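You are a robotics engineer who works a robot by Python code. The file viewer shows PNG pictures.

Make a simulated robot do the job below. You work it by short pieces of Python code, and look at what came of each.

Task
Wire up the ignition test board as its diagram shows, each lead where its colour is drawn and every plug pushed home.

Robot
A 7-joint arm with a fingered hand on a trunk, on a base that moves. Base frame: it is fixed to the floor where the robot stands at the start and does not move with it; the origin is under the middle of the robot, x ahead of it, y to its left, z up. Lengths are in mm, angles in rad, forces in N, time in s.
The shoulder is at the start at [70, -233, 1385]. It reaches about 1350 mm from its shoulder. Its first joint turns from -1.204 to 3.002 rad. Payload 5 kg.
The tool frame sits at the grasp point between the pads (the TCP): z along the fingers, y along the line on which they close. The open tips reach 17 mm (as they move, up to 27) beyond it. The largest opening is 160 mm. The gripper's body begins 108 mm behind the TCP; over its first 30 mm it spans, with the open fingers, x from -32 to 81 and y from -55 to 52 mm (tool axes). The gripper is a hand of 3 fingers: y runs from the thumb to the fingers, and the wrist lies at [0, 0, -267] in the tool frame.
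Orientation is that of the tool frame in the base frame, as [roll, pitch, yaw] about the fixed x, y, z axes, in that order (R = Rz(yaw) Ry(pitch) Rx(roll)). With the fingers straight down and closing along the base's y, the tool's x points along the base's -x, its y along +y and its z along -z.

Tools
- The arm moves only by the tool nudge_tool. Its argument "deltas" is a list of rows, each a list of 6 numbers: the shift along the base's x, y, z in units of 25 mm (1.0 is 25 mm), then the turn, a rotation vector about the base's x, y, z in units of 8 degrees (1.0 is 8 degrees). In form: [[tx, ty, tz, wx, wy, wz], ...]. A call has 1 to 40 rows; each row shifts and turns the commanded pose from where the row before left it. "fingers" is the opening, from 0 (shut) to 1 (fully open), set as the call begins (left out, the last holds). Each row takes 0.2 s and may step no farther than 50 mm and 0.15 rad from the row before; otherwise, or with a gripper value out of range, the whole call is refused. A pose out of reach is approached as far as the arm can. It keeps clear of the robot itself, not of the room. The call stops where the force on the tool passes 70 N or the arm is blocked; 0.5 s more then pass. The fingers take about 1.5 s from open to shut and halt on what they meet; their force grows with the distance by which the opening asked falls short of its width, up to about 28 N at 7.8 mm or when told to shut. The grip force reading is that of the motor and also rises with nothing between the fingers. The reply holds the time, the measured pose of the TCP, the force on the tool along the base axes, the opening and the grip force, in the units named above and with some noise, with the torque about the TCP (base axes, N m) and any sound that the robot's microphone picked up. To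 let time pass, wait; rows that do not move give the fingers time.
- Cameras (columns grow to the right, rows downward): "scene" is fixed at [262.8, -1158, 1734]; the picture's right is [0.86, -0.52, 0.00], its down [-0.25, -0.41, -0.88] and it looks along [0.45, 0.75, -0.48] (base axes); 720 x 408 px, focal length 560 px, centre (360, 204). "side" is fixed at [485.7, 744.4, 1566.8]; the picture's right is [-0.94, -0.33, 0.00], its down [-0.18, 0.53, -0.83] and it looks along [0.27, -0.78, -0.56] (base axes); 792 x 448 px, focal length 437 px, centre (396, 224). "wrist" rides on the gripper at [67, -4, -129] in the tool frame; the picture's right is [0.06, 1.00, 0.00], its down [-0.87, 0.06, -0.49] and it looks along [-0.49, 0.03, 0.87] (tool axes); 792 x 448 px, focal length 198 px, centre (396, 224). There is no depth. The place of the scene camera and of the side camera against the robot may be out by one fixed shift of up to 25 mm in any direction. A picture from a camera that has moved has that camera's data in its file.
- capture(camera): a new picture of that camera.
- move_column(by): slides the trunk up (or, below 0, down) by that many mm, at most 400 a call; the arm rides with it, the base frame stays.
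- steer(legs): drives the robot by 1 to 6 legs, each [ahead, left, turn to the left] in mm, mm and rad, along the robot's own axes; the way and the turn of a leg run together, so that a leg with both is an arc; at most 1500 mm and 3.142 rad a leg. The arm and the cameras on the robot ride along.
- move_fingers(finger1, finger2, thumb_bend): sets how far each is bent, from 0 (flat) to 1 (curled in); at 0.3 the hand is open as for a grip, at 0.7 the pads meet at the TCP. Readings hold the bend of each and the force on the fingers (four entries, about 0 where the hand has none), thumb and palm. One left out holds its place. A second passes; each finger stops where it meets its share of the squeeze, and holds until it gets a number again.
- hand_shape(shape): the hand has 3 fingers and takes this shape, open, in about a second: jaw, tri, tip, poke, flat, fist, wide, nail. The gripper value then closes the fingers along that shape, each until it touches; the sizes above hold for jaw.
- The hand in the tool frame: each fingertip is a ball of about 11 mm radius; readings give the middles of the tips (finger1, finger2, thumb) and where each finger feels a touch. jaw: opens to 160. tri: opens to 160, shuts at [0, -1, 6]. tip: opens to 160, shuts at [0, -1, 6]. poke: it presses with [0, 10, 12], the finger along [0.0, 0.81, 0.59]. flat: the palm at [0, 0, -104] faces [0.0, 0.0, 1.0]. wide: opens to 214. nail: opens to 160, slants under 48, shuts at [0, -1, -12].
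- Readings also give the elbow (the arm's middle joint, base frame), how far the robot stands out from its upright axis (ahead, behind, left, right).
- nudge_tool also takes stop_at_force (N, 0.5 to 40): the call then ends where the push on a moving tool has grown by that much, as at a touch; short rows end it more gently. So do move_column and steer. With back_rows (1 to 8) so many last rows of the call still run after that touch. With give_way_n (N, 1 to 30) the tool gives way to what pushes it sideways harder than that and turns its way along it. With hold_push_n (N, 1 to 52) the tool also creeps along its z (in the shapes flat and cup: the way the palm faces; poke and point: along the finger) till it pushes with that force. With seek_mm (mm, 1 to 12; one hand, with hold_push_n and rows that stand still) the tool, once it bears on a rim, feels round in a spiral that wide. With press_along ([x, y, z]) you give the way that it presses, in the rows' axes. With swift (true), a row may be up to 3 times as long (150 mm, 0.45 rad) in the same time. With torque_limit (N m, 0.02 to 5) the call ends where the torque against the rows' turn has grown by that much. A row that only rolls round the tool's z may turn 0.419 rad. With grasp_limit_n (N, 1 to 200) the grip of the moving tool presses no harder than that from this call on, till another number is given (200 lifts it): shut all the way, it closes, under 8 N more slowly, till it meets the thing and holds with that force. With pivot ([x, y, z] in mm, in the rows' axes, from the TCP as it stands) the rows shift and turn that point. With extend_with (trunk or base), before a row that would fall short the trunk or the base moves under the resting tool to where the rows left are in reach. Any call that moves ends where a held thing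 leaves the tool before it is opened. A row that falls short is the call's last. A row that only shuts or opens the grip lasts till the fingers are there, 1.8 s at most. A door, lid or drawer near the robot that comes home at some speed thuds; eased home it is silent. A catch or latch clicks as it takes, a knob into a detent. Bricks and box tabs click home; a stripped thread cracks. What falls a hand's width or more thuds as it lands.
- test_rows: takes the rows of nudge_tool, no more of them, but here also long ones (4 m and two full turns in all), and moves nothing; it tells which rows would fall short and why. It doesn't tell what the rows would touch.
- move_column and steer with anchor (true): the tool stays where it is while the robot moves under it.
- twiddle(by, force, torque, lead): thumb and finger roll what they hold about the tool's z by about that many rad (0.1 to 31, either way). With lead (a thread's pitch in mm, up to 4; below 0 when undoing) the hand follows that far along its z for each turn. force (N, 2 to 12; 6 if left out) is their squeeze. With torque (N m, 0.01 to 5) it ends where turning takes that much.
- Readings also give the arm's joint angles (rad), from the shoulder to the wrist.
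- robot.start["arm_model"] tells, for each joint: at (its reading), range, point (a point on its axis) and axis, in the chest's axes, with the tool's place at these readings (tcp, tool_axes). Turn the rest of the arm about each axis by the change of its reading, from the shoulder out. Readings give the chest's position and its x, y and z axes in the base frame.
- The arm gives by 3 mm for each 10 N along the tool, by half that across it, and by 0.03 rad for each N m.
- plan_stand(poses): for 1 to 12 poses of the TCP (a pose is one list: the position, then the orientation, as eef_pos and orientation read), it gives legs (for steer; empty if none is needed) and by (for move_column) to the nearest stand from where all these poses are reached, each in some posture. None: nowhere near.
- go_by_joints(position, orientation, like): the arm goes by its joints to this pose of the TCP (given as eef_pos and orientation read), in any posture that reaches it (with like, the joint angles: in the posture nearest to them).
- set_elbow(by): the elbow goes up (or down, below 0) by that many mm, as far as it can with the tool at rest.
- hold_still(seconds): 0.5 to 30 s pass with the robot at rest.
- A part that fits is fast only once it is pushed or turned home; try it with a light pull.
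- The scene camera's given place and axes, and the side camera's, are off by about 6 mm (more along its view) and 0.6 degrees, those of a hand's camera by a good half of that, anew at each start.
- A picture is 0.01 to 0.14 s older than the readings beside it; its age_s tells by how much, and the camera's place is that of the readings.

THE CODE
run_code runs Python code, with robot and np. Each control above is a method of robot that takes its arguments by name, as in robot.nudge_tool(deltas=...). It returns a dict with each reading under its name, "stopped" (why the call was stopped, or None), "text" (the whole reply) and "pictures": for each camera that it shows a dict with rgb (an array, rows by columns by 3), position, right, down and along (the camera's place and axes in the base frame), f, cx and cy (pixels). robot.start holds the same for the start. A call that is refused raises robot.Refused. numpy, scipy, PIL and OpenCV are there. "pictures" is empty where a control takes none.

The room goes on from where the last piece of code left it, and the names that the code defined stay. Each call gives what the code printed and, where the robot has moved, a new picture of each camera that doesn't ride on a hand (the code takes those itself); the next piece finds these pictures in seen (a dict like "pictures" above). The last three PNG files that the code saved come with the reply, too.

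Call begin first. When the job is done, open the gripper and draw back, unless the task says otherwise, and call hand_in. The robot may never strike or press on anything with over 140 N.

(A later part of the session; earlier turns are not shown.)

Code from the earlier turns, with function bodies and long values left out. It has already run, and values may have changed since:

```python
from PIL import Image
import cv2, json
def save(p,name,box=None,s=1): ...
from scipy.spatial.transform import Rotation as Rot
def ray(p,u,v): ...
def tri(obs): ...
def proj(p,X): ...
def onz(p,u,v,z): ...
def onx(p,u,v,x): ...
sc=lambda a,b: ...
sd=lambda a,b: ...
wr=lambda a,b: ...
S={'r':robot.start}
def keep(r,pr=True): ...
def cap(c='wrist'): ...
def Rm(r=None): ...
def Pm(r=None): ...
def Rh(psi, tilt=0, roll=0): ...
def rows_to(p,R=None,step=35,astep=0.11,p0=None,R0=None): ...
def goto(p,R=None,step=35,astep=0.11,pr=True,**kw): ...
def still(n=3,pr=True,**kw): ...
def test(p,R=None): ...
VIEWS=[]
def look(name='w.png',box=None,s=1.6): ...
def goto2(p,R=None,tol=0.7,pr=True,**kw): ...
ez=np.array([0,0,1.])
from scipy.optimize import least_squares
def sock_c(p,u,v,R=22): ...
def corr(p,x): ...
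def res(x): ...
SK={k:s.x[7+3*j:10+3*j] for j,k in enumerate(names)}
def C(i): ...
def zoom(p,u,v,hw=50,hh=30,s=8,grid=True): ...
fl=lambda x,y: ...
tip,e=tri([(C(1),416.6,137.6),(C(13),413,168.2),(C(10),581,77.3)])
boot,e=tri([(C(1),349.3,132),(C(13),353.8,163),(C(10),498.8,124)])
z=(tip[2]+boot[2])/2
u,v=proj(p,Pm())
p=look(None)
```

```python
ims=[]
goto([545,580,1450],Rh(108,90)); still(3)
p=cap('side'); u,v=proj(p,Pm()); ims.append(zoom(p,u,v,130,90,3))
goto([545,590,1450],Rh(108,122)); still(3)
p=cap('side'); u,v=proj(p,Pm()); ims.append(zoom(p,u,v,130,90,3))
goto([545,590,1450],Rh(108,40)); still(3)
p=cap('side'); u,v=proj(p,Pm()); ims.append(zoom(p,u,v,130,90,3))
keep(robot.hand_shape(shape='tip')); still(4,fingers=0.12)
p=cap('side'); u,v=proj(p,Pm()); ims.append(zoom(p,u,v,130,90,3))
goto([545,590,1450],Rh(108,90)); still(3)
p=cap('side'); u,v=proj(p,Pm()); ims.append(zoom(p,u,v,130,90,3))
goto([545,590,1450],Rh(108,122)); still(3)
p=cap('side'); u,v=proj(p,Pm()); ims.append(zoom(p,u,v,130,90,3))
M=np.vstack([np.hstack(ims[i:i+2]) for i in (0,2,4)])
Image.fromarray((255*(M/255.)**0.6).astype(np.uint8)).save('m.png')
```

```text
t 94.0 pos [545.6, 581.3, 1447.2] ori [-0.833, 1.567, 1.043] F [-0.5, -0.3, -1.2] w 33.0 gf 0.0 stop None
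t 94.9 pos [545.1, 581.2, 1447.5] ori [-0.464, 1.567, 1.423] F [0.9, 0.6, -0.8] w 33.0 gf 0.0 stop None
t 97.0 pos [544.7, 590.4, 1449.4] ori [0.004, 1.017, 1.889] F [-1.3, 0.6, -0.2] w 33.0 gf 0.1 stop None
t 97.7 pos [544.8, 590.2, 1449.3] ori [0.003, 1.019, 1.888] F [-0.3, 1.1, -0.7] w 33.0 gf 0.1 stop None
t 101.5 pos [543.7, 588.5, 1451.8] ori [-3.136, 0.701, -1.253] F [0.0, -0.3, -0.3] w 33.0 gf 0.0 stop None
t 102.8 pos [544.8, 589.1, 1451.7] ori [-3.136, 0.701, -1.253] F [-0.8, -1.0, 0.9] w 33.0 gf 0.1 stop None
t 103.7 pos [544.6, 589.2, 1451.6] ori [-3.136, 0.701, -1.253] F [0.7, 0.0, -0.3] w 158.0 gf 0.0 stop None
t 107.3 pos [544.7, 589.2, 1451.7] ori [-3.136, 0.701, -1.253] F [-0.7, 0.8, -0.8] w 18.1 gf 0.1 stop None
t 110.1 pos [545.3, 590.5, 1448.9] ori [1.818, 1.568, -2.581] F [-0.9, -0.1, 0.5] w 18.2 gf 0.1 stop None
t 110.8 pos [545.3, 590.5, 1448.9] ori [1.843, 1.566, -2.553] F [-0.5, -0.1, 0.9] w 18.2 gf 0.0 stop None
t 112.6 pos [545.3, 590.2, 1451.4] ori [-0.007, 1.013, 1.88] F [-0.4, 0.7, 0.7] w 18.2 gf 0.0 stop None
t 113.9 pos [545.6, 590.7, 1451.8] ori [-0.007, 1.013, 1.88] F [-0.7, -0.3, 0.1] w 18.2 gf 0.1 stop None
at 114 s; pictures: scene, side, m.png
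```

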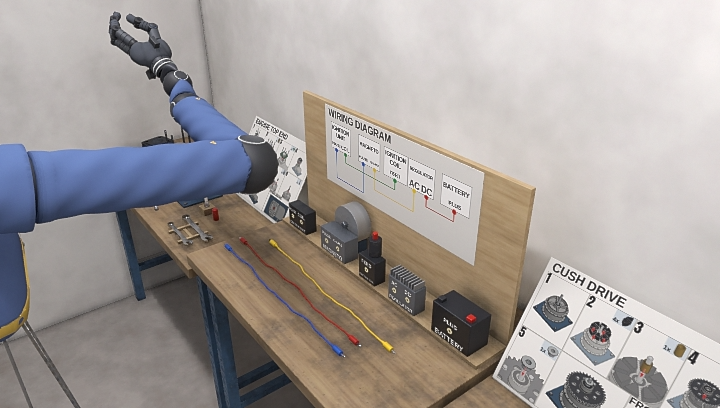

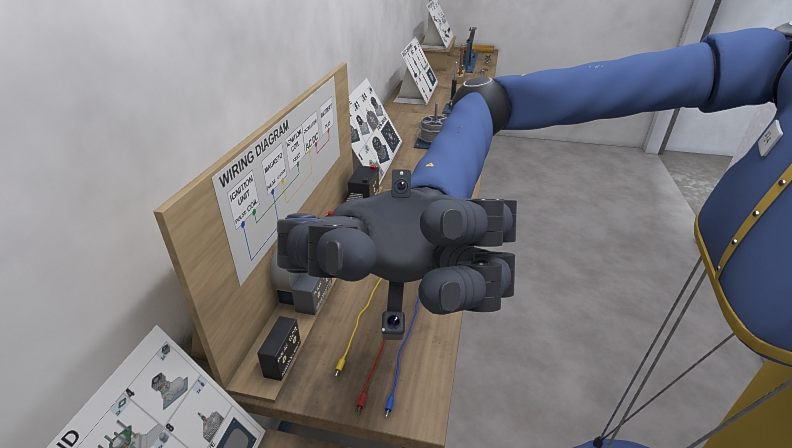

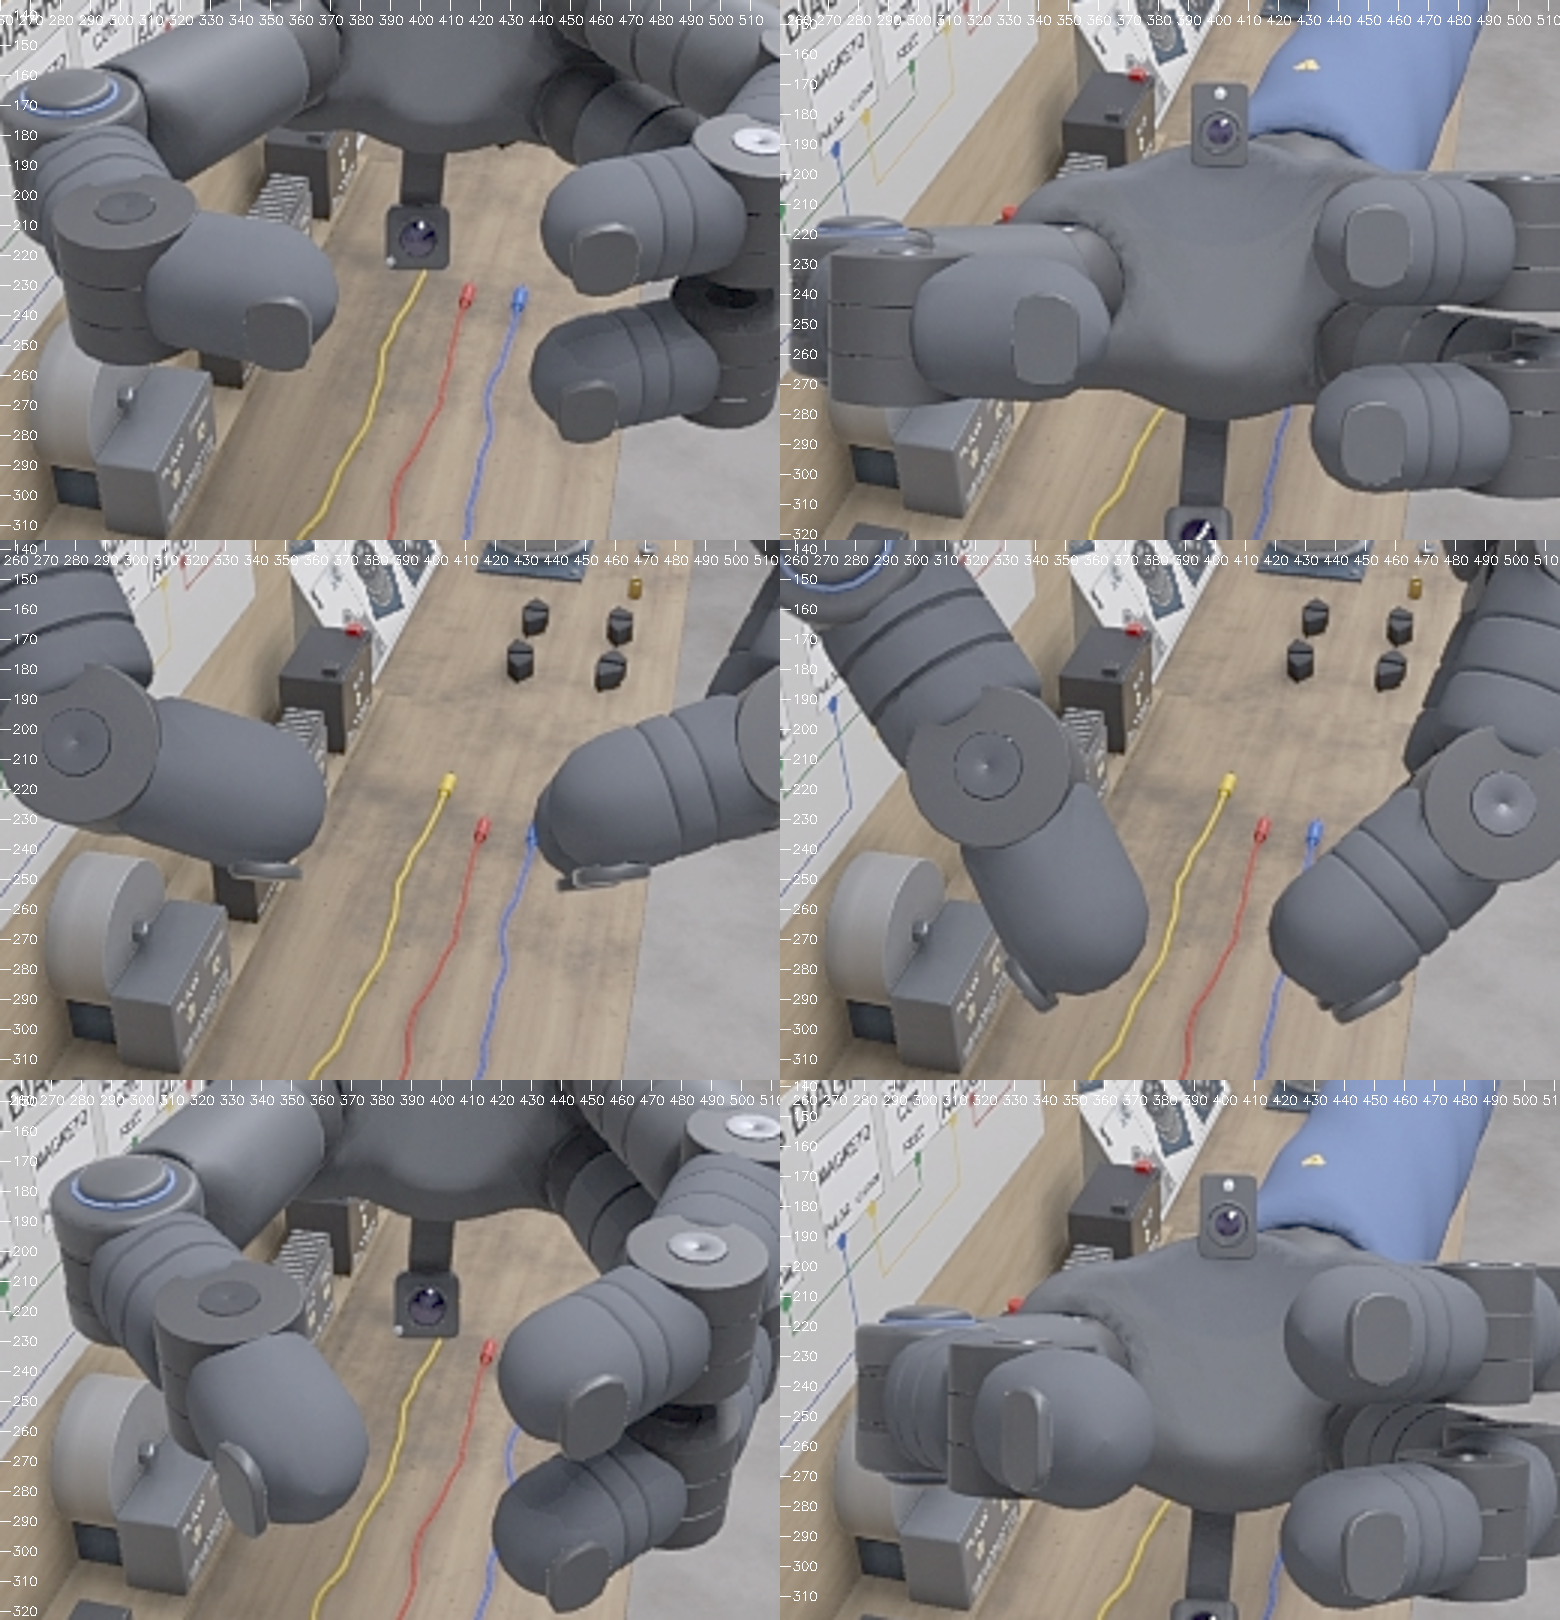

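```python
goto([545,570,1440],Rh(108,40)); still(2)
ims=[]
for b in [(0.0,0.66,0.66),(0.45,0.66,0.66),(0.58,0.66,0.66),(0.8,0.66,0.55),(0.9,0.66,0.55),(1.0,0.66,0.66)]:
    r=keep(robot.move_fingers(finger1=b[0],finger2=b[1],thumb_bend=b[2]),False)
    r=still(3,False)
    print(b,r['bend'],r['fingertips'],r['finger forces'],r['shape'],r['width'])
    p=cap('side'); u,v=proj(p,Pm()); ims.append(zoom(p,u+40,v-60,190,130,2))
M=np.vstack([np.hstack(ims[i:i+2]) for i in (0,2,4)])
Image.fromarray((255*(M/255.)**0.6).astype(np.uint8)).save('m.png')
look('w.png')
```

```text
t 117.8 pos [543.1, 569.7, 1438.9] ori [-3.137, 0.704, -1.258] F [-0.5, -0.9, 0.4] w 18.2 gf 0.0 stop None
t 118.9 pos [544.9, 568.3, 1438.4] ori [-3.138, 0.704, -1.258] F [0.2, -0.5, 0.9] w 18.2 gf 0.0 stop None
(0.0, 0.66, 0.66) [0.06, 0.66, 0.66] [[14.6, 122.2, -12.8], [-14.6, 19.3, 6.3], [0.5, -20.3, 4.5]] [0.0, 0.1, 0.0, 0.1, 0.1, 0.0] fingers 127.7
(0.45, 0.66, 0.66) [0.43, 0.66, 0.66] [[15.4, 64.3, 7.3], [-14.6, 19.3, 6.3], [0.1, -21.4, 5.3]] [0.1, 0.0, 0.1, 0.1, 0.0, 0.1] fingers 70.9
(0.58, 0.66, 0.66) [0.57, 0.66, 0.66] [[14.7, 36.4, 6.0], [-14.6, 19.3, 6.3], [0.1, -21.4, 5.3]] [0.0, 0.0, 0.1, 0.0, 0.0, 0.0] fingers 44.5
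(0.8, 0.66, 0.55) [0.8, 0.66, 0.55] [[14.9, -9.0, -10.0], [-14.6, 19.3, 6.3], [-0.1, -42.2, 5.1]] [0.0, 0.0, 0.0, 0.0, 0.0, 0.0] fingers 24.4
(0.9, 0.66, 0.55) [0.9, 0.66, 0.56] [[15.7, -21.0, -31.6], [-14.6, 19.3, 6.3], [-0.1, -31.0, -2.6]] [0.0, 0.0, 0.1, 0.0, 0.0, 0.1] fingers 18.5
(1.0, 0.66, 0.66) [1.0, 0.66, 0.67] [[15.1, -24.7, -53.1], [-14.6, 19.3, 6.3], [-0.2, -10.3, -2.3]] [0.1, 0.1, 0.1, 0.0, 0.1, 0.0] fingers 38.6
view 15
at 131 s; pictures: scene, side, m.png, w.png
```

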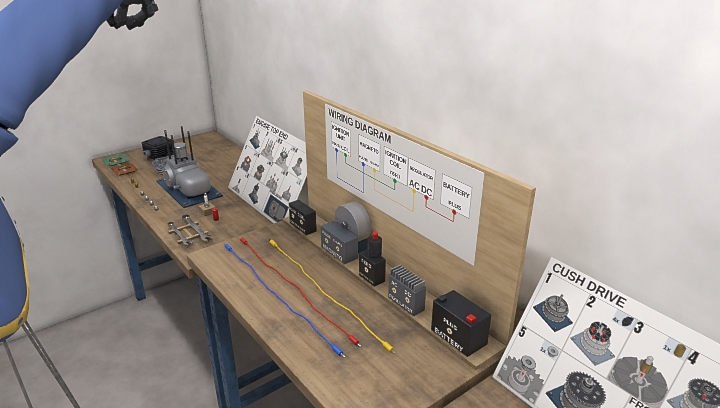

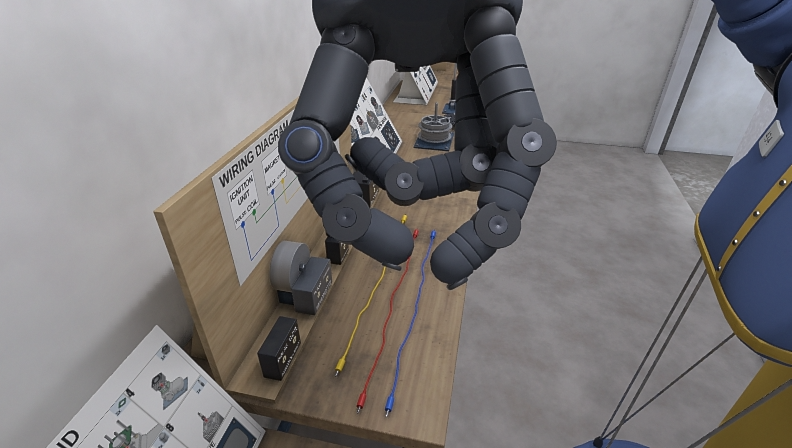

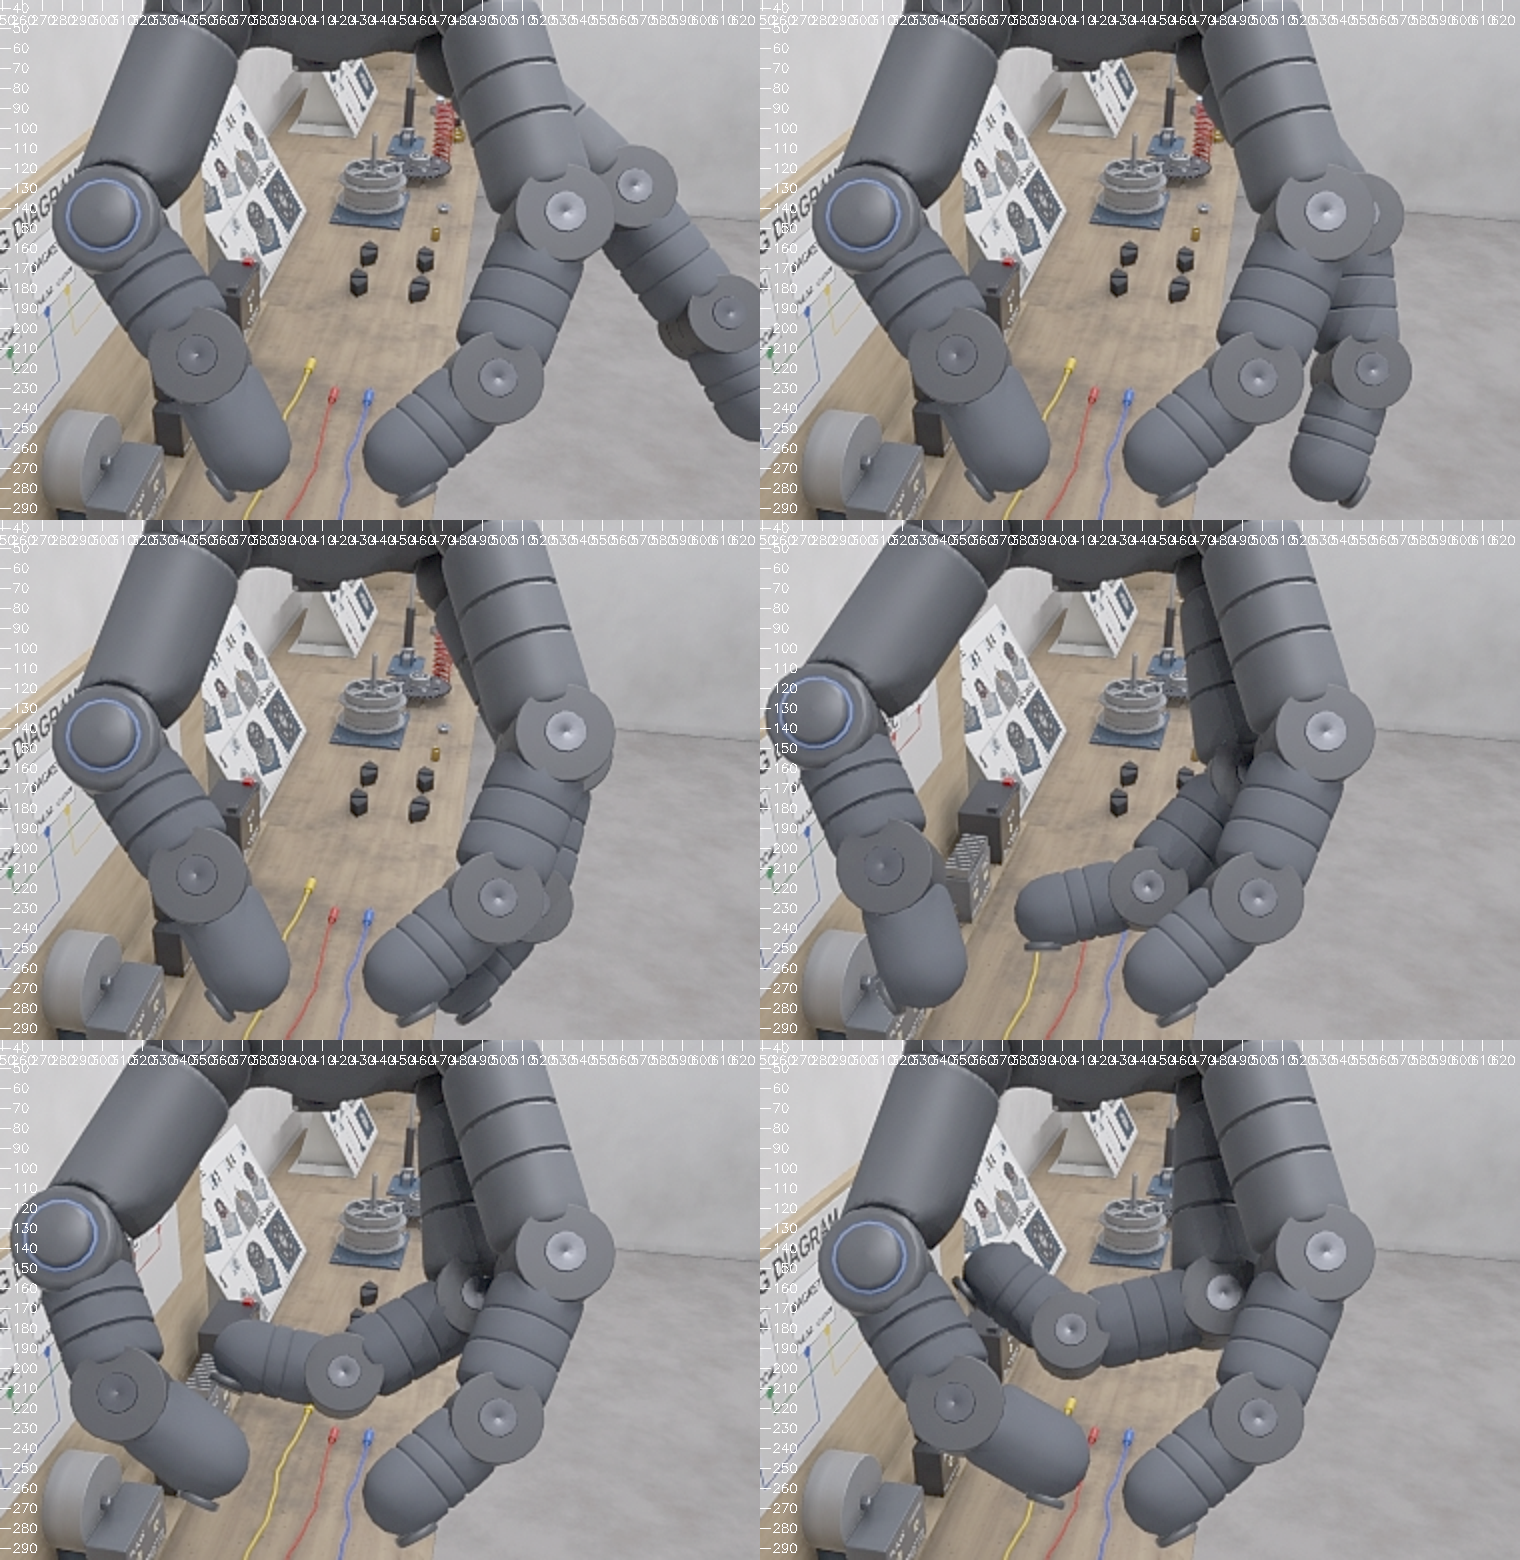

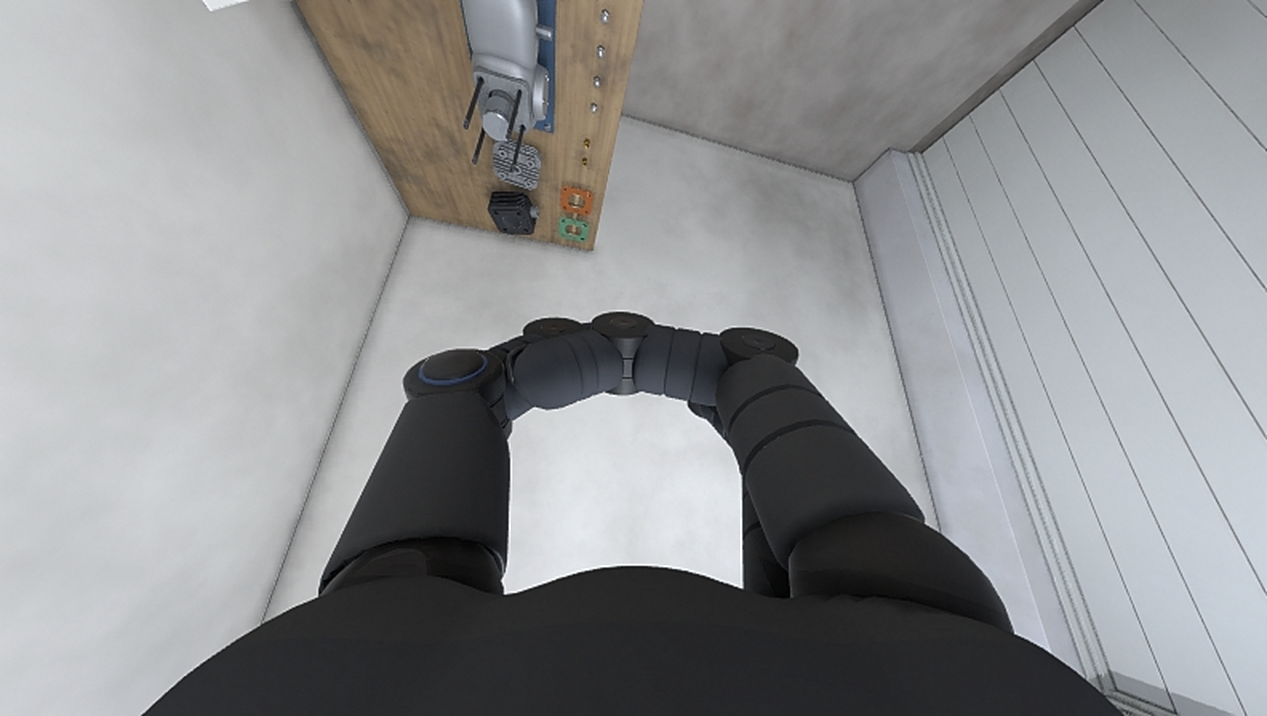

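```python
def mf(f1=None,f2=None,th=None,pr=True):
    kw={}
    if f1 is not None: kw['finger1']=f1
    if f2 is not None: kw['finger2']=f2
    if th is not None: kw['thumb_bend']=th
    r=keep(robot.move_fingers(**kw),False)
    if pr: fin()
    return r
def fin():
    r=S['r']; print('  bend',r['bend'],'tips',r['fingertips'],'ff',r['finger forces'],'gf',r['grasp_force'],'F',r.get('mean force',r['ft_force']), {k:v for k,v in r.items() if 'touch' in k or 'sound' in k or 'heard' in k})
def frame(head,pitch=0,roll=0):
    # columns: forward, left, up ; pitch>0 = nose up
    return Rot.from_euler('ZYX',[head,-pitch,roll],degrees=True).as_matrix()
def Ftool(theta=27.5,tilt=0):
    t=np.radians(theta); B=np.column_stack([[-np.cos(t),-np.sin(t),0],[-np.sin(t),np.cos(t),0],[0,0,-1]])
    return B@Rot.from_euler('y',tilt,degrees=True).as_matrix()
QT=np.array([-7.5,-0.5,11.8])
def pose_for(Q,head,pitch=0,roll=0,B=None,q=None):
    B=Ftool() if B is None else B; q=QT if q is None else q
    R=frame(head,pitch,roll)@B.T
    return np.array(Q,float)-R@q,R
mf(0.57,0.6,0.6)
print(S['r']['elbow'],S['r']['joint angles'])
goto([560,350,1250],Rh(110,10))
print(S['r']['elbow'],S['r']['joint angles'])
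p_,R_=pose_for([790.5,224.5,826.5+40],95,0,2.5); print(p_,Rot.from_matrix(R_).as_euler('xyz'))
goto([700,230,1000],R_)
print(S['r']['elbow'],S['r']['joint angles'])
test(p_,R_)
```

```text
bend [0.77, 0.6, 0.61] tips [[14.8, 4.5, -15.0], [-14.6, 30.4, 5.7], [0.4, -21.9, -4.1]] ff [0.0, 0.1, 0.1, 0.0, 0.1, 0.1] gf 0.0 F [0.06, 0.16, -0.18] {}
[494.0, -94.1, 1727.7] [2.262, -0.187, -1.745, 1.421, -0.436, 0.672, 0.358]
t 134.9 pos [559.9, 348.7, 1251.4] ori [-3.141, 0.171, -1.22] F [-0.2, 0.1, 0.6] w 56.7 gf 0.1 stop None
[451.5, -111.2, 1778.2] [2.405, -0.161, -2.019, 1.74, -0.602, 0.684, 0.209]
[794.62 217.95 878.16] [ 3.1   0.02 -1.  ]
t 137.2 pos [699.9, 231.6, 1001.4] ori [3.096, 0.018, -1.003] F [-0.1, -0.4, -0.2] w 56.7 gf 0.0 stop None
[583.9, -119.4, 1591.3] [1.991, -0.152, -2.192, 1.569, -0.885, 0.459, -0.403]
every row is in reach
fingertips at the last pose, as now bent (base frame): [[771.0, 185.0, 872.0], [761.0, 214.0, 873.0], [822.0, 235.0, 871.0]]
at 137 s; pictures: scene, side
```

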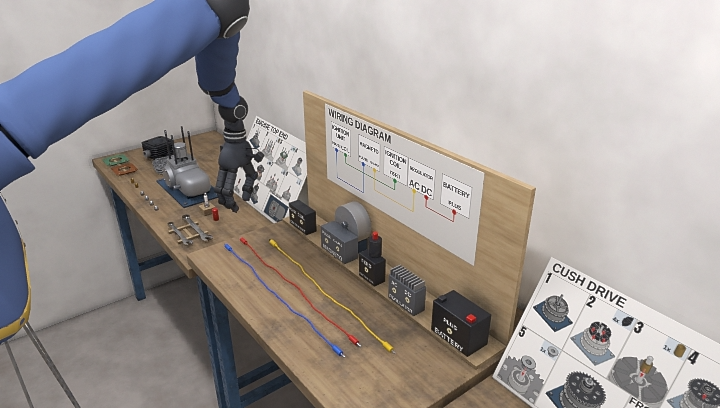

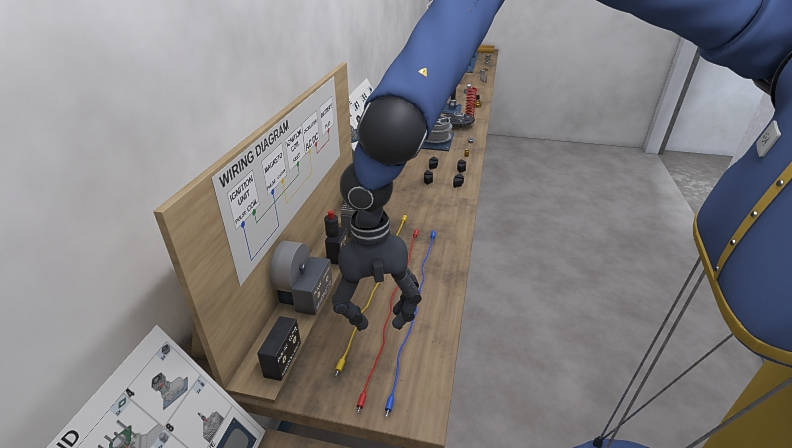

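```python
from scipy.spatial import ConvexHull
ZT=826.5
def member(rgb,col):
    a=rgb.astype(float)+1e-3; R,G,B=a[...,0],a[...,1],a[...,2]
    if col=='y': s=((R+G)/2-B)/((R+G)/2+15); m=(s-0.3)/0.35
    if col=='r': s=(R-(G+B)/2)/(R+15); m=(s-0.25)/0.3
    if col=='b': s=(B-R)/(B+15); m=(s-0.0)/0.5
    return np.clip(m,0,1)
def projN(p,X):
    d=X-p['position'];z=d@p['along']
    return np.stack([p['cx']+p['f']*(d@p['right'])/z,p['cy']+p['f']*(d@p['down'])/z],-1)
TH=np.linspace(0,2*np.pi,20,endpoint=False)
def parts(F,B):
    # F: centre of barrel's front face, B: frame(forward,left,up)
    def ring(s,r): return F+B[:,0]*s+r*(np.outer(np.cos(TH),B[:,1])+np.outer(np.sin(TH),B[:,2]))
    return [np.vstack([ring(0,6.45),ring(-26,6.45)]),np.vstack([ring(-26,4),ring(-36.3,2.7)]),np.vstack([ring(0,2),ring(12,2),ring(13.6,0.8)])]
def sdist(pts,G):
    h=ConvexHull(pts); return (G@h.equations[:,:2].T+h.equations[:,2]).max(1)
def plug_terms(p,col,F,B,pad=9):
    pr=np.vstack([projN(p,x) for x in parts(F,B)[:2]])
    x0,y0=np.maximum(np.floor(pr.min(0)-pad).astype(int),0);x1,y1=np.ceil(pr.max(0)+pad).astype(int)
    x1=min(x1,p['rgb'].shape[1]);y1=min(y1,p['rgb'].shape[0])
    c=p['rgb'][y0:y1,x0:x1]; m=member(c,col)
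    yy,xx=np.mgrid[y0:y1,x0:x1];G=np.stack([xx.ravel()+.5,yy.ravel()+.5],1)
    a=c.astype(float); fing=(a[...,2]>a[...,0]-4)&(m<0.45)&(a.max(2)<135)
    if col=='b': fing=(a[...,2]>a[...,0]-4)&(a[...,2]-a[...,0]<28)&(a.max(2)<135)
    return G,m.ravel(),fing.ravel()
def plug_res(p,T,F,B):
    G,m,fing=T; P=[projN(p,x) for x in parts(F,B)]
    d=np.minimum(sdist(P[0],G),sdist(P[1],G)); soft=1/(1+np.exp(np.clip(d/0.45,-30,30)))
    e=soft-m
    e=np.where(fing,e*0.12,e)
    a,b=projN(p,np.array([F-B[:,0]*30,F])); t=(G-a)@(b-a)
    return np.where((t<0),e*0.0,e)
def overlay(p,F,B,hw=55,hh=45,s=7,extra=()):
    u,v=proj(p,F-B[:,0]*10);u=int(u);v=int(v);a=zoom(p,u,v,hw,hh,s)
    for x in parts(F,B):
        q=projN(p,x);q=q[ConvexHull(q).vertices];cv2.polylines(a,[np.round((q-[u-hw,v-hh])*s).astype(np.int32)],True,(0,255,0),1)
    for X in extra:
        q=(proj(p,X)-[u-hw,v-hh])*s; cv2.drawMarker(a,(int(q[0]),int(q[1])),(255,0,255),cv2.MARKER_CROSS,14,1)
    return a
def fit_table(p,col,F,head):
    x=np.array([F[0],F[1],head],float)
    for it in range(3):
        T=plug_terms(p,col,np.array([x[0],x[1],ZT]),frame(x[2]))
        s=least_squares(lambda x:plug_res(p,T,np.array([x[0],x[1],ZT]),frame(x[2])),x,diff_step=None,x_scale=[1,1,3]); x=s.x
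    print('fit',col,x,'cost',round(s.cost,1))
    return np.array([x[0],x[1],ZT]),x[2]
def lookc(): 
    look(None); return C(len(VIEWS)-1)
goto2(p_,R_); still(2,False); fin()
p=lookc()
F,h=fit_table(p,'y',[788.8,243.9],95)
Image.fromarray(overlay(p,F,frame(h))).save('m.png'); save(p,'w.png',None,1.5)
```

```text
t 141.3 pos [795.1, 217.6, 877.5] ori [3.106, 0.017, -1.002] F [0.7, -0.1, 0.0] w 56.4 gf 0.0 stop None
  bend [0.56, 0.6, 0.6] tips [[15.4, 38.2, 6.0], [-14.6, 30.4, 5.7], [0.0, -32.7, 4.9]] ff [0.0, 0.0, 0.0, 0.0, 0.0, 0.1] gf 0.0 F [0.22, 0.28, -0.22] {}
view 16
fit y [791.91 241.59  94.55] cost 4.9
at 142 s; pictures: scene, side, m.png, w.png
```

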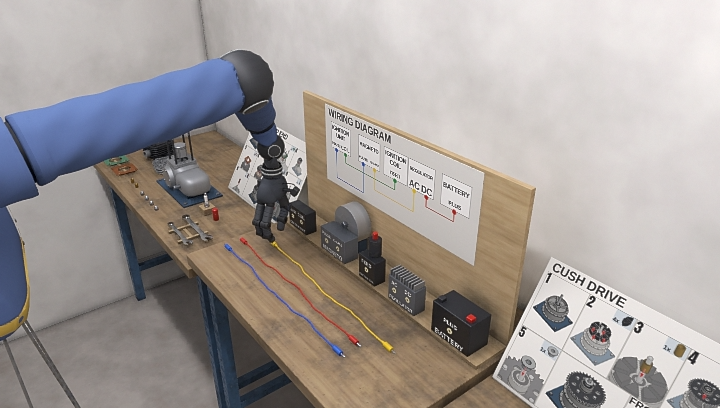

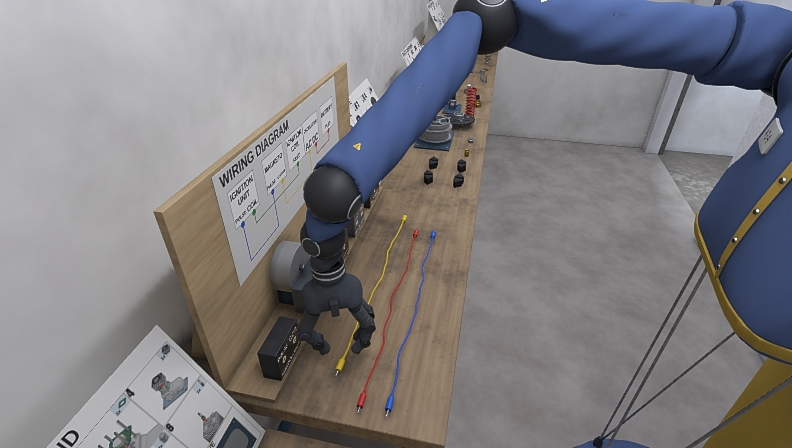

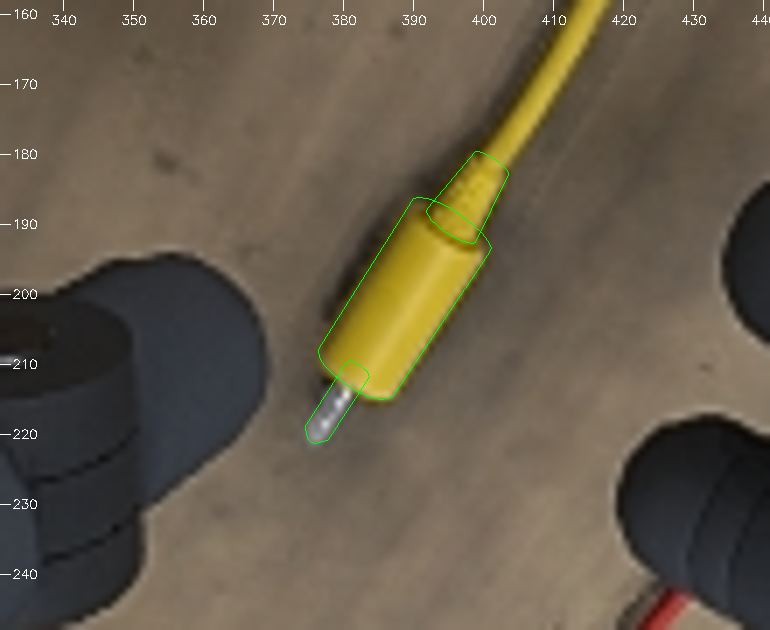

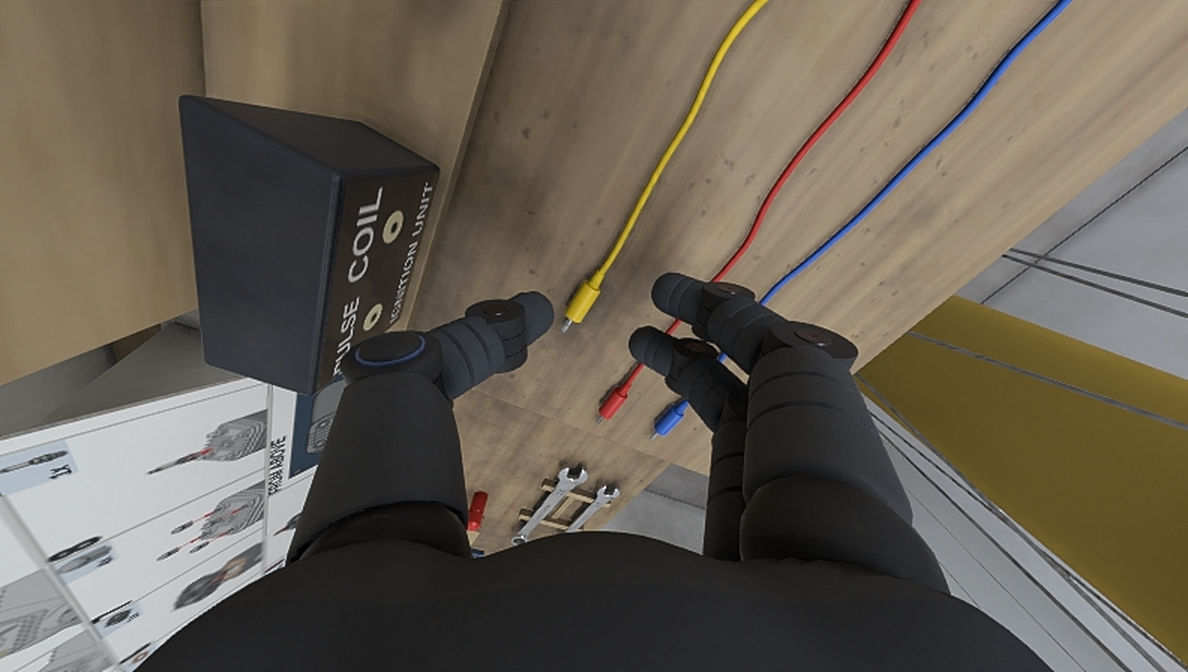

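```python
def tips_w(r=None):
    r=r or S['r']; return Pm(r)+np.array(r['fingertips'])@Rm(r).T
def draw_balls(a,p,T,u0,v0,s,rad=(10.4,10.4,11.2)):
    for X,rr_ in zip(T,rad):
        d=X-p['position'];L=np.linalg.norm(d);d/=L;e1=np.cross(d,p['right']);e1/=np.linalg.norm(e1);e2=np.cross(d,e1)
        t=np.linspace(0,6.283,40);q=projN(p,X+rr_*(np.outer(np.cos(t),e1)+np.outer(np.sin(t),e2)))
        cv2.polylines(a,[np.round((q-[u0,v0])*s).astype(np.int32)],True,(255,0,255),1)
a=zoom(p,405,215,75,45,9); draw_balls(a,p,tips_w(),330,170,9)
Image.fromarray((255*(a/255.)**0.6).astype(np.uint8)).save('m.png')
for k,(x,y) in dict(iuP=(372,317),iuC=(393,226)).items():
    c=sock_c(VIEWS[16],x/1.5,y/1.5); print(k,c,proj(p,SK[k]))
print(Rm().T@(p['position']-Pm()), Rm().T@(VIEWS[16]['position']-Pm()))
```

```text
iuP (np.float64(248.51030037214247), np.float64(211.51495215311004), 117.5625) [248.51 213.68]
iuC (np.float64(261.99403171953253), np.float64(151.37783806343907), 187.1875) [262.76 153.98]
[  67.77   -3.41 -130.57] [  66.98   -3.53 -129.26]
at 142 s; pictures: m.png
```

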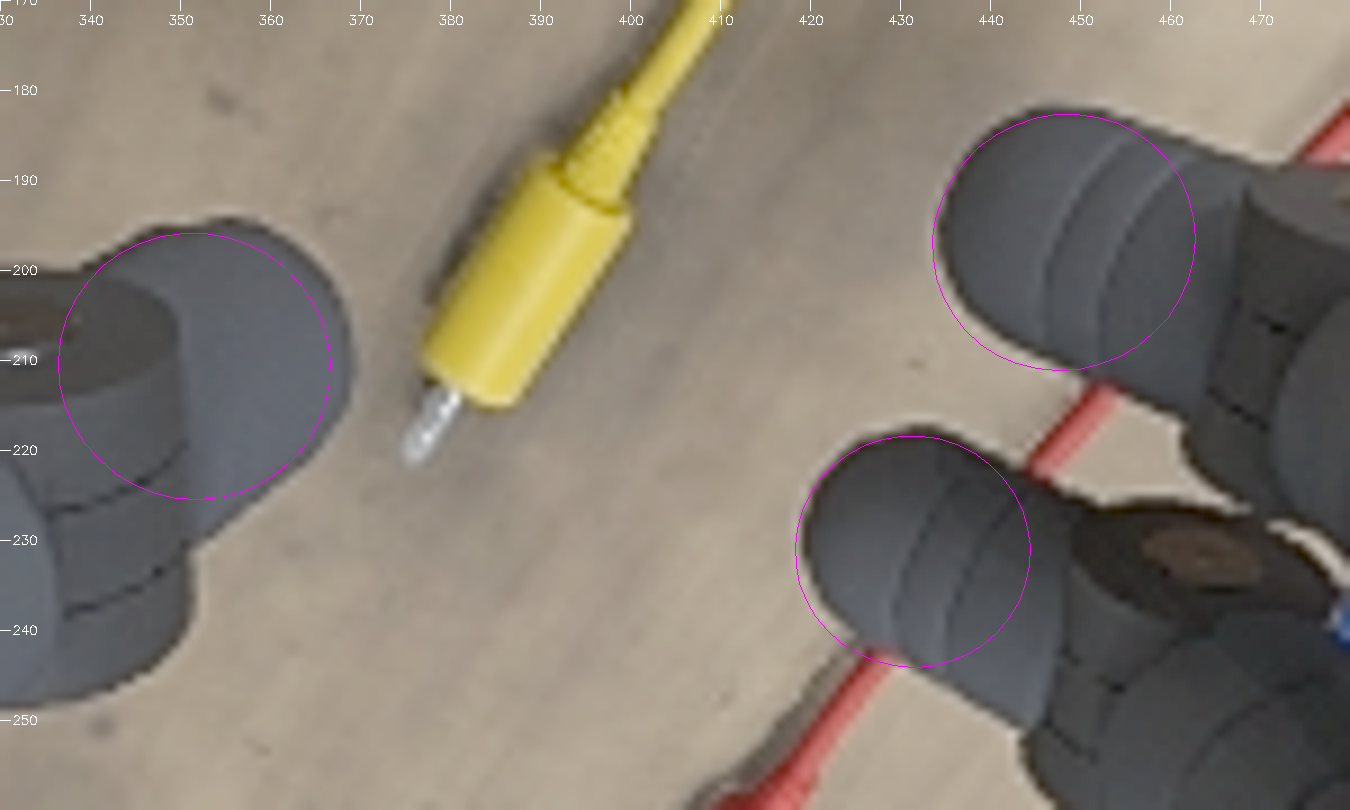

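```python
SP=19.0
def pick_pose(F,h,dz=0,roll=2.5):
    return pose_for(F-frame(h)[:,0]*SP+ez*dz,h,0,roll)
mf(0.57,0.63,0.63)
p_,R_=pick_pose(F,h,9); goto2(p_,R_); still(2,False)
p=lookc(); F,h=fit_table(p,'y',F,h)
p_,R_=pick_pose(F,h,7); goto2(p_,R_,tol=0.6)
r=keep(robot.nudge_tool(deltas=[[0,0,-0.04,0,0,0]]*12,stop_at_force=2)); fin(); print(r['text'])
still(3); fin(); print(tips_w())
p=lookc(); F,h=fit_table(p,'y',F,h); print(pick_pose(F,h)[0])
Image.fromarray(overlay(p,F,frame(h),extra=tips_w())).save('m.png')
```

```text
bend [0.56, 0.63, 0.63] tips [[15.4, 38.2, 6.0], [-15.4, 24.7, 6.6], [-0.1, -26.1, 5.2]] ff [0.0, 0.1, 0.0, 0.0, 0.1, 0.0] gf 0.0 F [0.07, -0.24, 0.04] {}
t 145.0 pos [797.4, 215.8, 847.7] ori [3.101, 0.023, -1.014] F [0.8, -0.1, 0.4] w 50.7 gf 0.2 stop None
view 17
fit y [792.39 241.71  95.07] cost 7.3
t 148.0 pos [798.0, 215.2, 843.7] ori [3.106, 0.025, -1.0] F [-0.5, -0.1, 0.3] w 50.7 gf 0.1 stop None
t 150.0 pos [798.8, 216.7, 839.6] ori [3.104, 0.014, -1.009] F [-0.6, -0.4, 3.7] w 50.3 gf 1.7 stop stopped in row 7: the force on the tool changed by as much as was asked; the commanded pose now lies on the row's line, as far along as the tool got
  bend [0.56, 0.63, 0.64] tips [[15.4, 38.2, 6.0], [-15.4, 24.7, 6.6], [0.1, -24.3, 5.5]] ff [0.0, 0.0, 0.0, 0.1, 3.4, 0.0] gf 1.7 F [-0.6, -0.4, 3.7] {'touch': [None, None, [6.6, -28.8, 19.6]]}
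time_s: 150.0
eef_pos: [798.8, 216.7, 839.6]
orientation: [3.104, 0.014, -1.009]
ft_force: [-0.6, -0.4, 3.7]
wrist_torque: [0.03, -0.06, 0.01]
width: 50.3
grasp_force: 1.7
shape: fingers
bend: [0.56, 0.63, 0.64]
finger forces: [0.0, 0.0, 0.0, 0.1, 3.4, 0.0]
fingertips: [[15.4, 38.2, 6.0], [-15.4, 24.7, 6.6], [0.1, -24.3, 5.5]]
touch: [-, -, [6.6, -28.8, 19.6]]
joint angles: [1.635, -0.159, -2.171, 1.18, -1.031, 0.312, -0.738]
elbow: [622.1, -111.7, 1406.2]
joints allow a turn about the tool's z of: [4.014, -2.443]
trunk travel left (down, up): [-781.0, 159.0]
robot x, y, heading: [-3.4, 1.5, 0.005]
stands out: [874.0, 280.0, 284.0, 313.0]
chest position: [7.8, -0.2, 1389.9]
chest axes: [[1.0, 0.0, -0.0051], [0.0, 1.0, 0.0007], [0.0051, -0.0007, 1.0]]
stopped in row 7: the force on the tool changed by as much as was asked; the commanded pose now lies on the row's line, as far along as the tool got
t 151.0 pos [797.9, 215.1, 838.2] ori [3.103, 0.015, -1.009] F [-0.2, -0.4, 0.3] w 50.9 gf 0.2 stop None
  bend [0.56, 0.63, 0.63] tips [[15.4, 38.2, 6.0], [-15.4, 24.7, 6.6], [0.3, -26.2, 5.3]] ff [0.0, 0.0, 0.0, 0.0, 0.5, 0.0] gf 0.2 F [-0.49, -0.27, 1.46] {'touch': [None, None, [7.5, -29.2, 19.0]]}
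[[773.57 181.67 833.45]
 [768.55 214.92 832.79]
 [819.99 228.76 831.89]]
view 18
fit y [791.37 241.83  94.99] cost 7.8
[797.14 216.35 838.16]
at 151 s; pictures: scene, side, m.png
```

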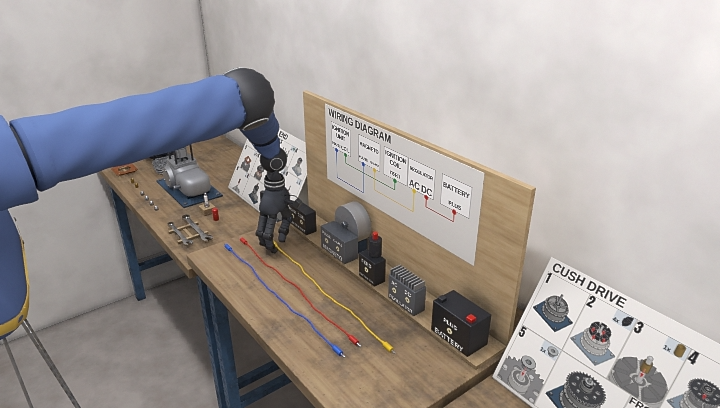

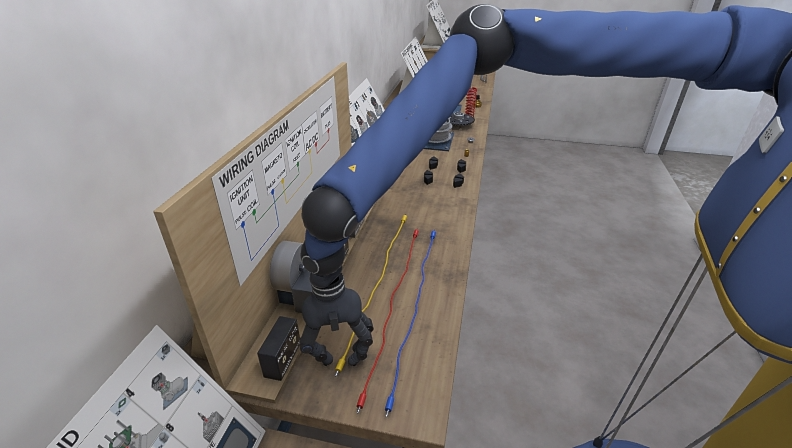

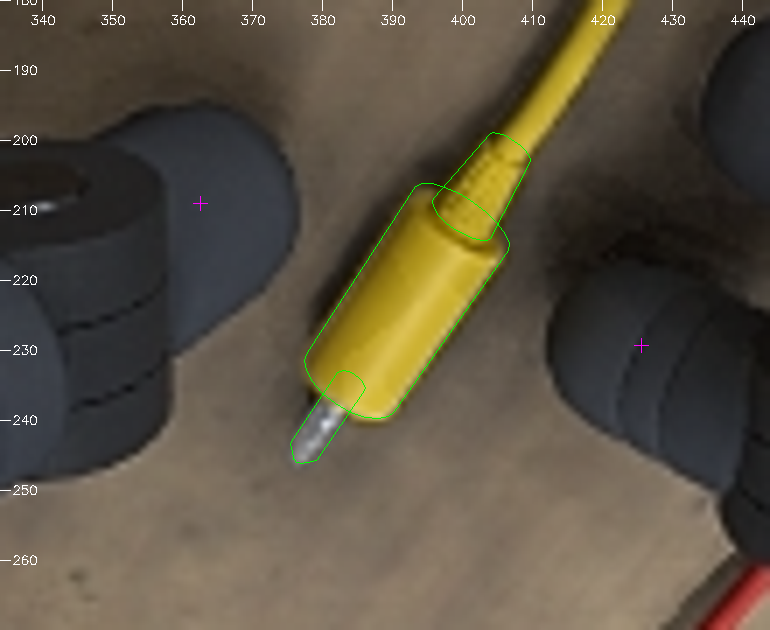

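```python
ZT=824.5; QT=np.array([-7.5,-0.5,12.8])
F,h=fit_table(p,'y',F,h)
p_,R_=pick_pose(F,h,4,roll=0); goto2(p_,R_,tol=0.6)
r=keep(robot.nudge_tool(deltas=[[0,0,-0.03,0,0,0]]*12,stop_at_force=2)); fin()
still(3); fin(); print(tips_w())
p=lookc(); F,h=fit_table(p,'y',F,h); print(pick_pose(F,h,0,0)[0])
Image.fromarray(overlay(p,F,frame(h),extra=tips_w())).save('m.png')
```

```text
fit y [790.67 242.84  94.99] cost 7.7
t 153.4 pos [795.0, 217.7, 840.4] ori [3.139, -0.001, -1.001] F [0.3, 0.6, -0.8] w 51.0 gf 0.0 stop None
t 154.9 pos [796.5, 218.5, 839.3] ori [3.141, -0.001, -0.999] F [0.2, 0.3, 0.8] w 51.0 gf 0.7 stop stopped in row 5: the force on the tool changed by as much as was asked; the commanded pose now lies on the row's line, as far along as the tool got
  bend [0.56, 0.63, 0.63] tips [[14.9, 39.5, 6.0], [-15.4, 24.7, 6.6], [0.3, -26.2, 5.3]] ff [0.1, 0.0, 0.0, 0.1, 0.9, 0.1] gf 0.7 F [0.2, 0.3, 0.8] {'touch': [None, None, [-1.6, -28.5, 18.9]]}
t 155.9 pos [796.4, 218.5, 839.4] ori [3.141, -0.001, -0.999] F [1.1, -0.1, 1.1] w 51.0 gf 0.3 stop None
  bend [0.56, 0.63, 0.63] tips [[14.2, 37.9, 6.2], [-15.4, 24.7, 6.6], [0.3, -26.2, 5.3]] ff [0.0, 0.0, 0.0, 0.0, 0.6, 0.0] gf 0.3 F [0.07, 0.12, 0.76] {'touch': [None, None, [-1.1, -30.2, 19.8]]}
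[[772.21 186.04 833.24]
 [767.3  218.08 832.8 ]
 [818.59 232.42 834.08]]
view 19
fit y [790.98 244.12  95.11] cost 6.9
[796.29 218.61 837.3 ]
at 156 s; pictures: scene, side, m.png
```

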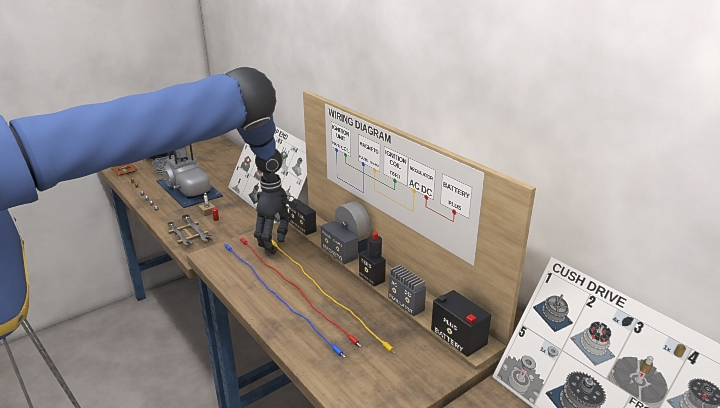

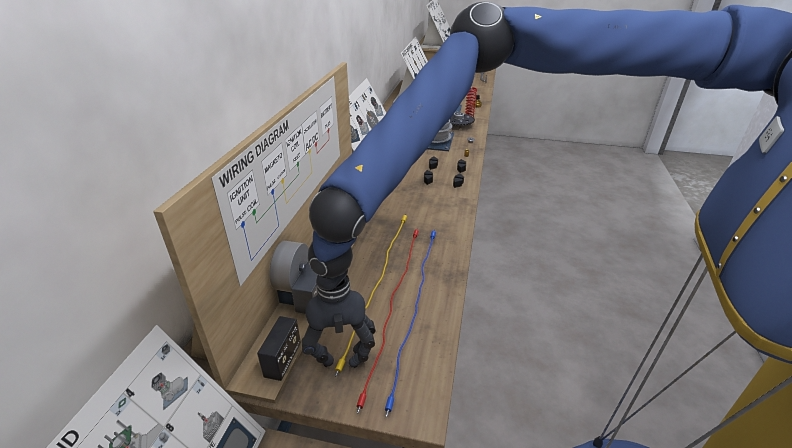

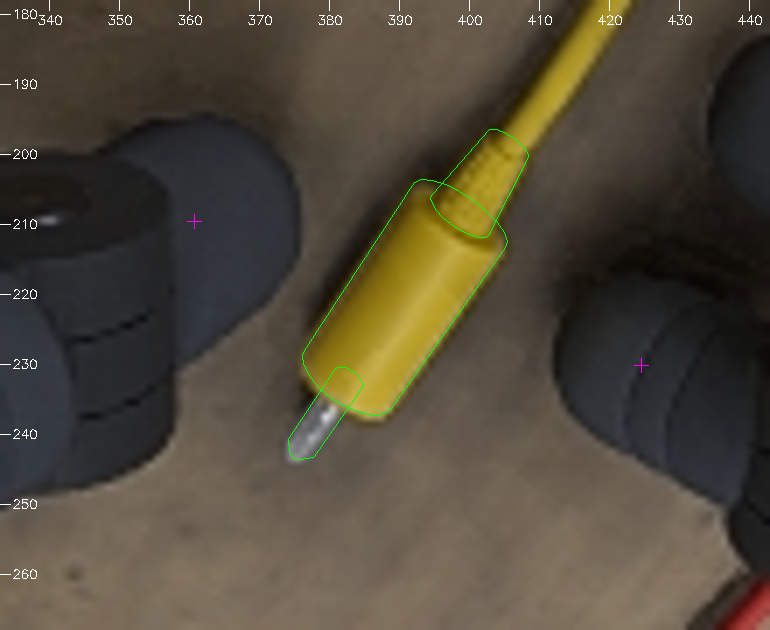

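```python
mf(None,0.70,0.70); still(3); fin()
p=lookc(); F2,h2=fit_table(p,'y',F,h)
Image.fromarray(overlay(p,F2,frame(h2),extra=tips_w())).save('m.png')
```

```text
bend [0.56, 0.7, 0.7] tips [[14.2, 37.9, 6.2], [-14.6, 9.4, 6.1], [0.4, -14.5, 5.6]] ff [0.1, 1.5, 0.0, 0.0, 5.1, 0.0] gf 3.4 F [0.57, 0.57, 2.81] {'touch': [None, [-10.6, 3.0, 10.2], [-2.5, -15.6, 16.6]]}
t 158.3 pos [795.8, 217.5, 840.3] ori [-3.139, -0.001, -0.999] F [-0.5, 0.6, 2.7] w 40.3 gf 2.1 stop None
  bend [0.56, 0.7, 0.7] tips [[14.2, 37.9, 6.2], [-15.1, 10.7, 6.5], [0.4, -14.5, 5.6]] ff [0.0, 1.8, 0.0, 0.0, 2.5, 0.0] gf 2.1 F [0.13, 0.54, 3.32] {'touch': [None, [-10.4, 3.8, 10.9], [-1.6, -14.6, 16.8]]}
view 20
fit y [793.06 242.81  89.86] cost 25.8
at 158 s; pictures: scene, side, m.png
```

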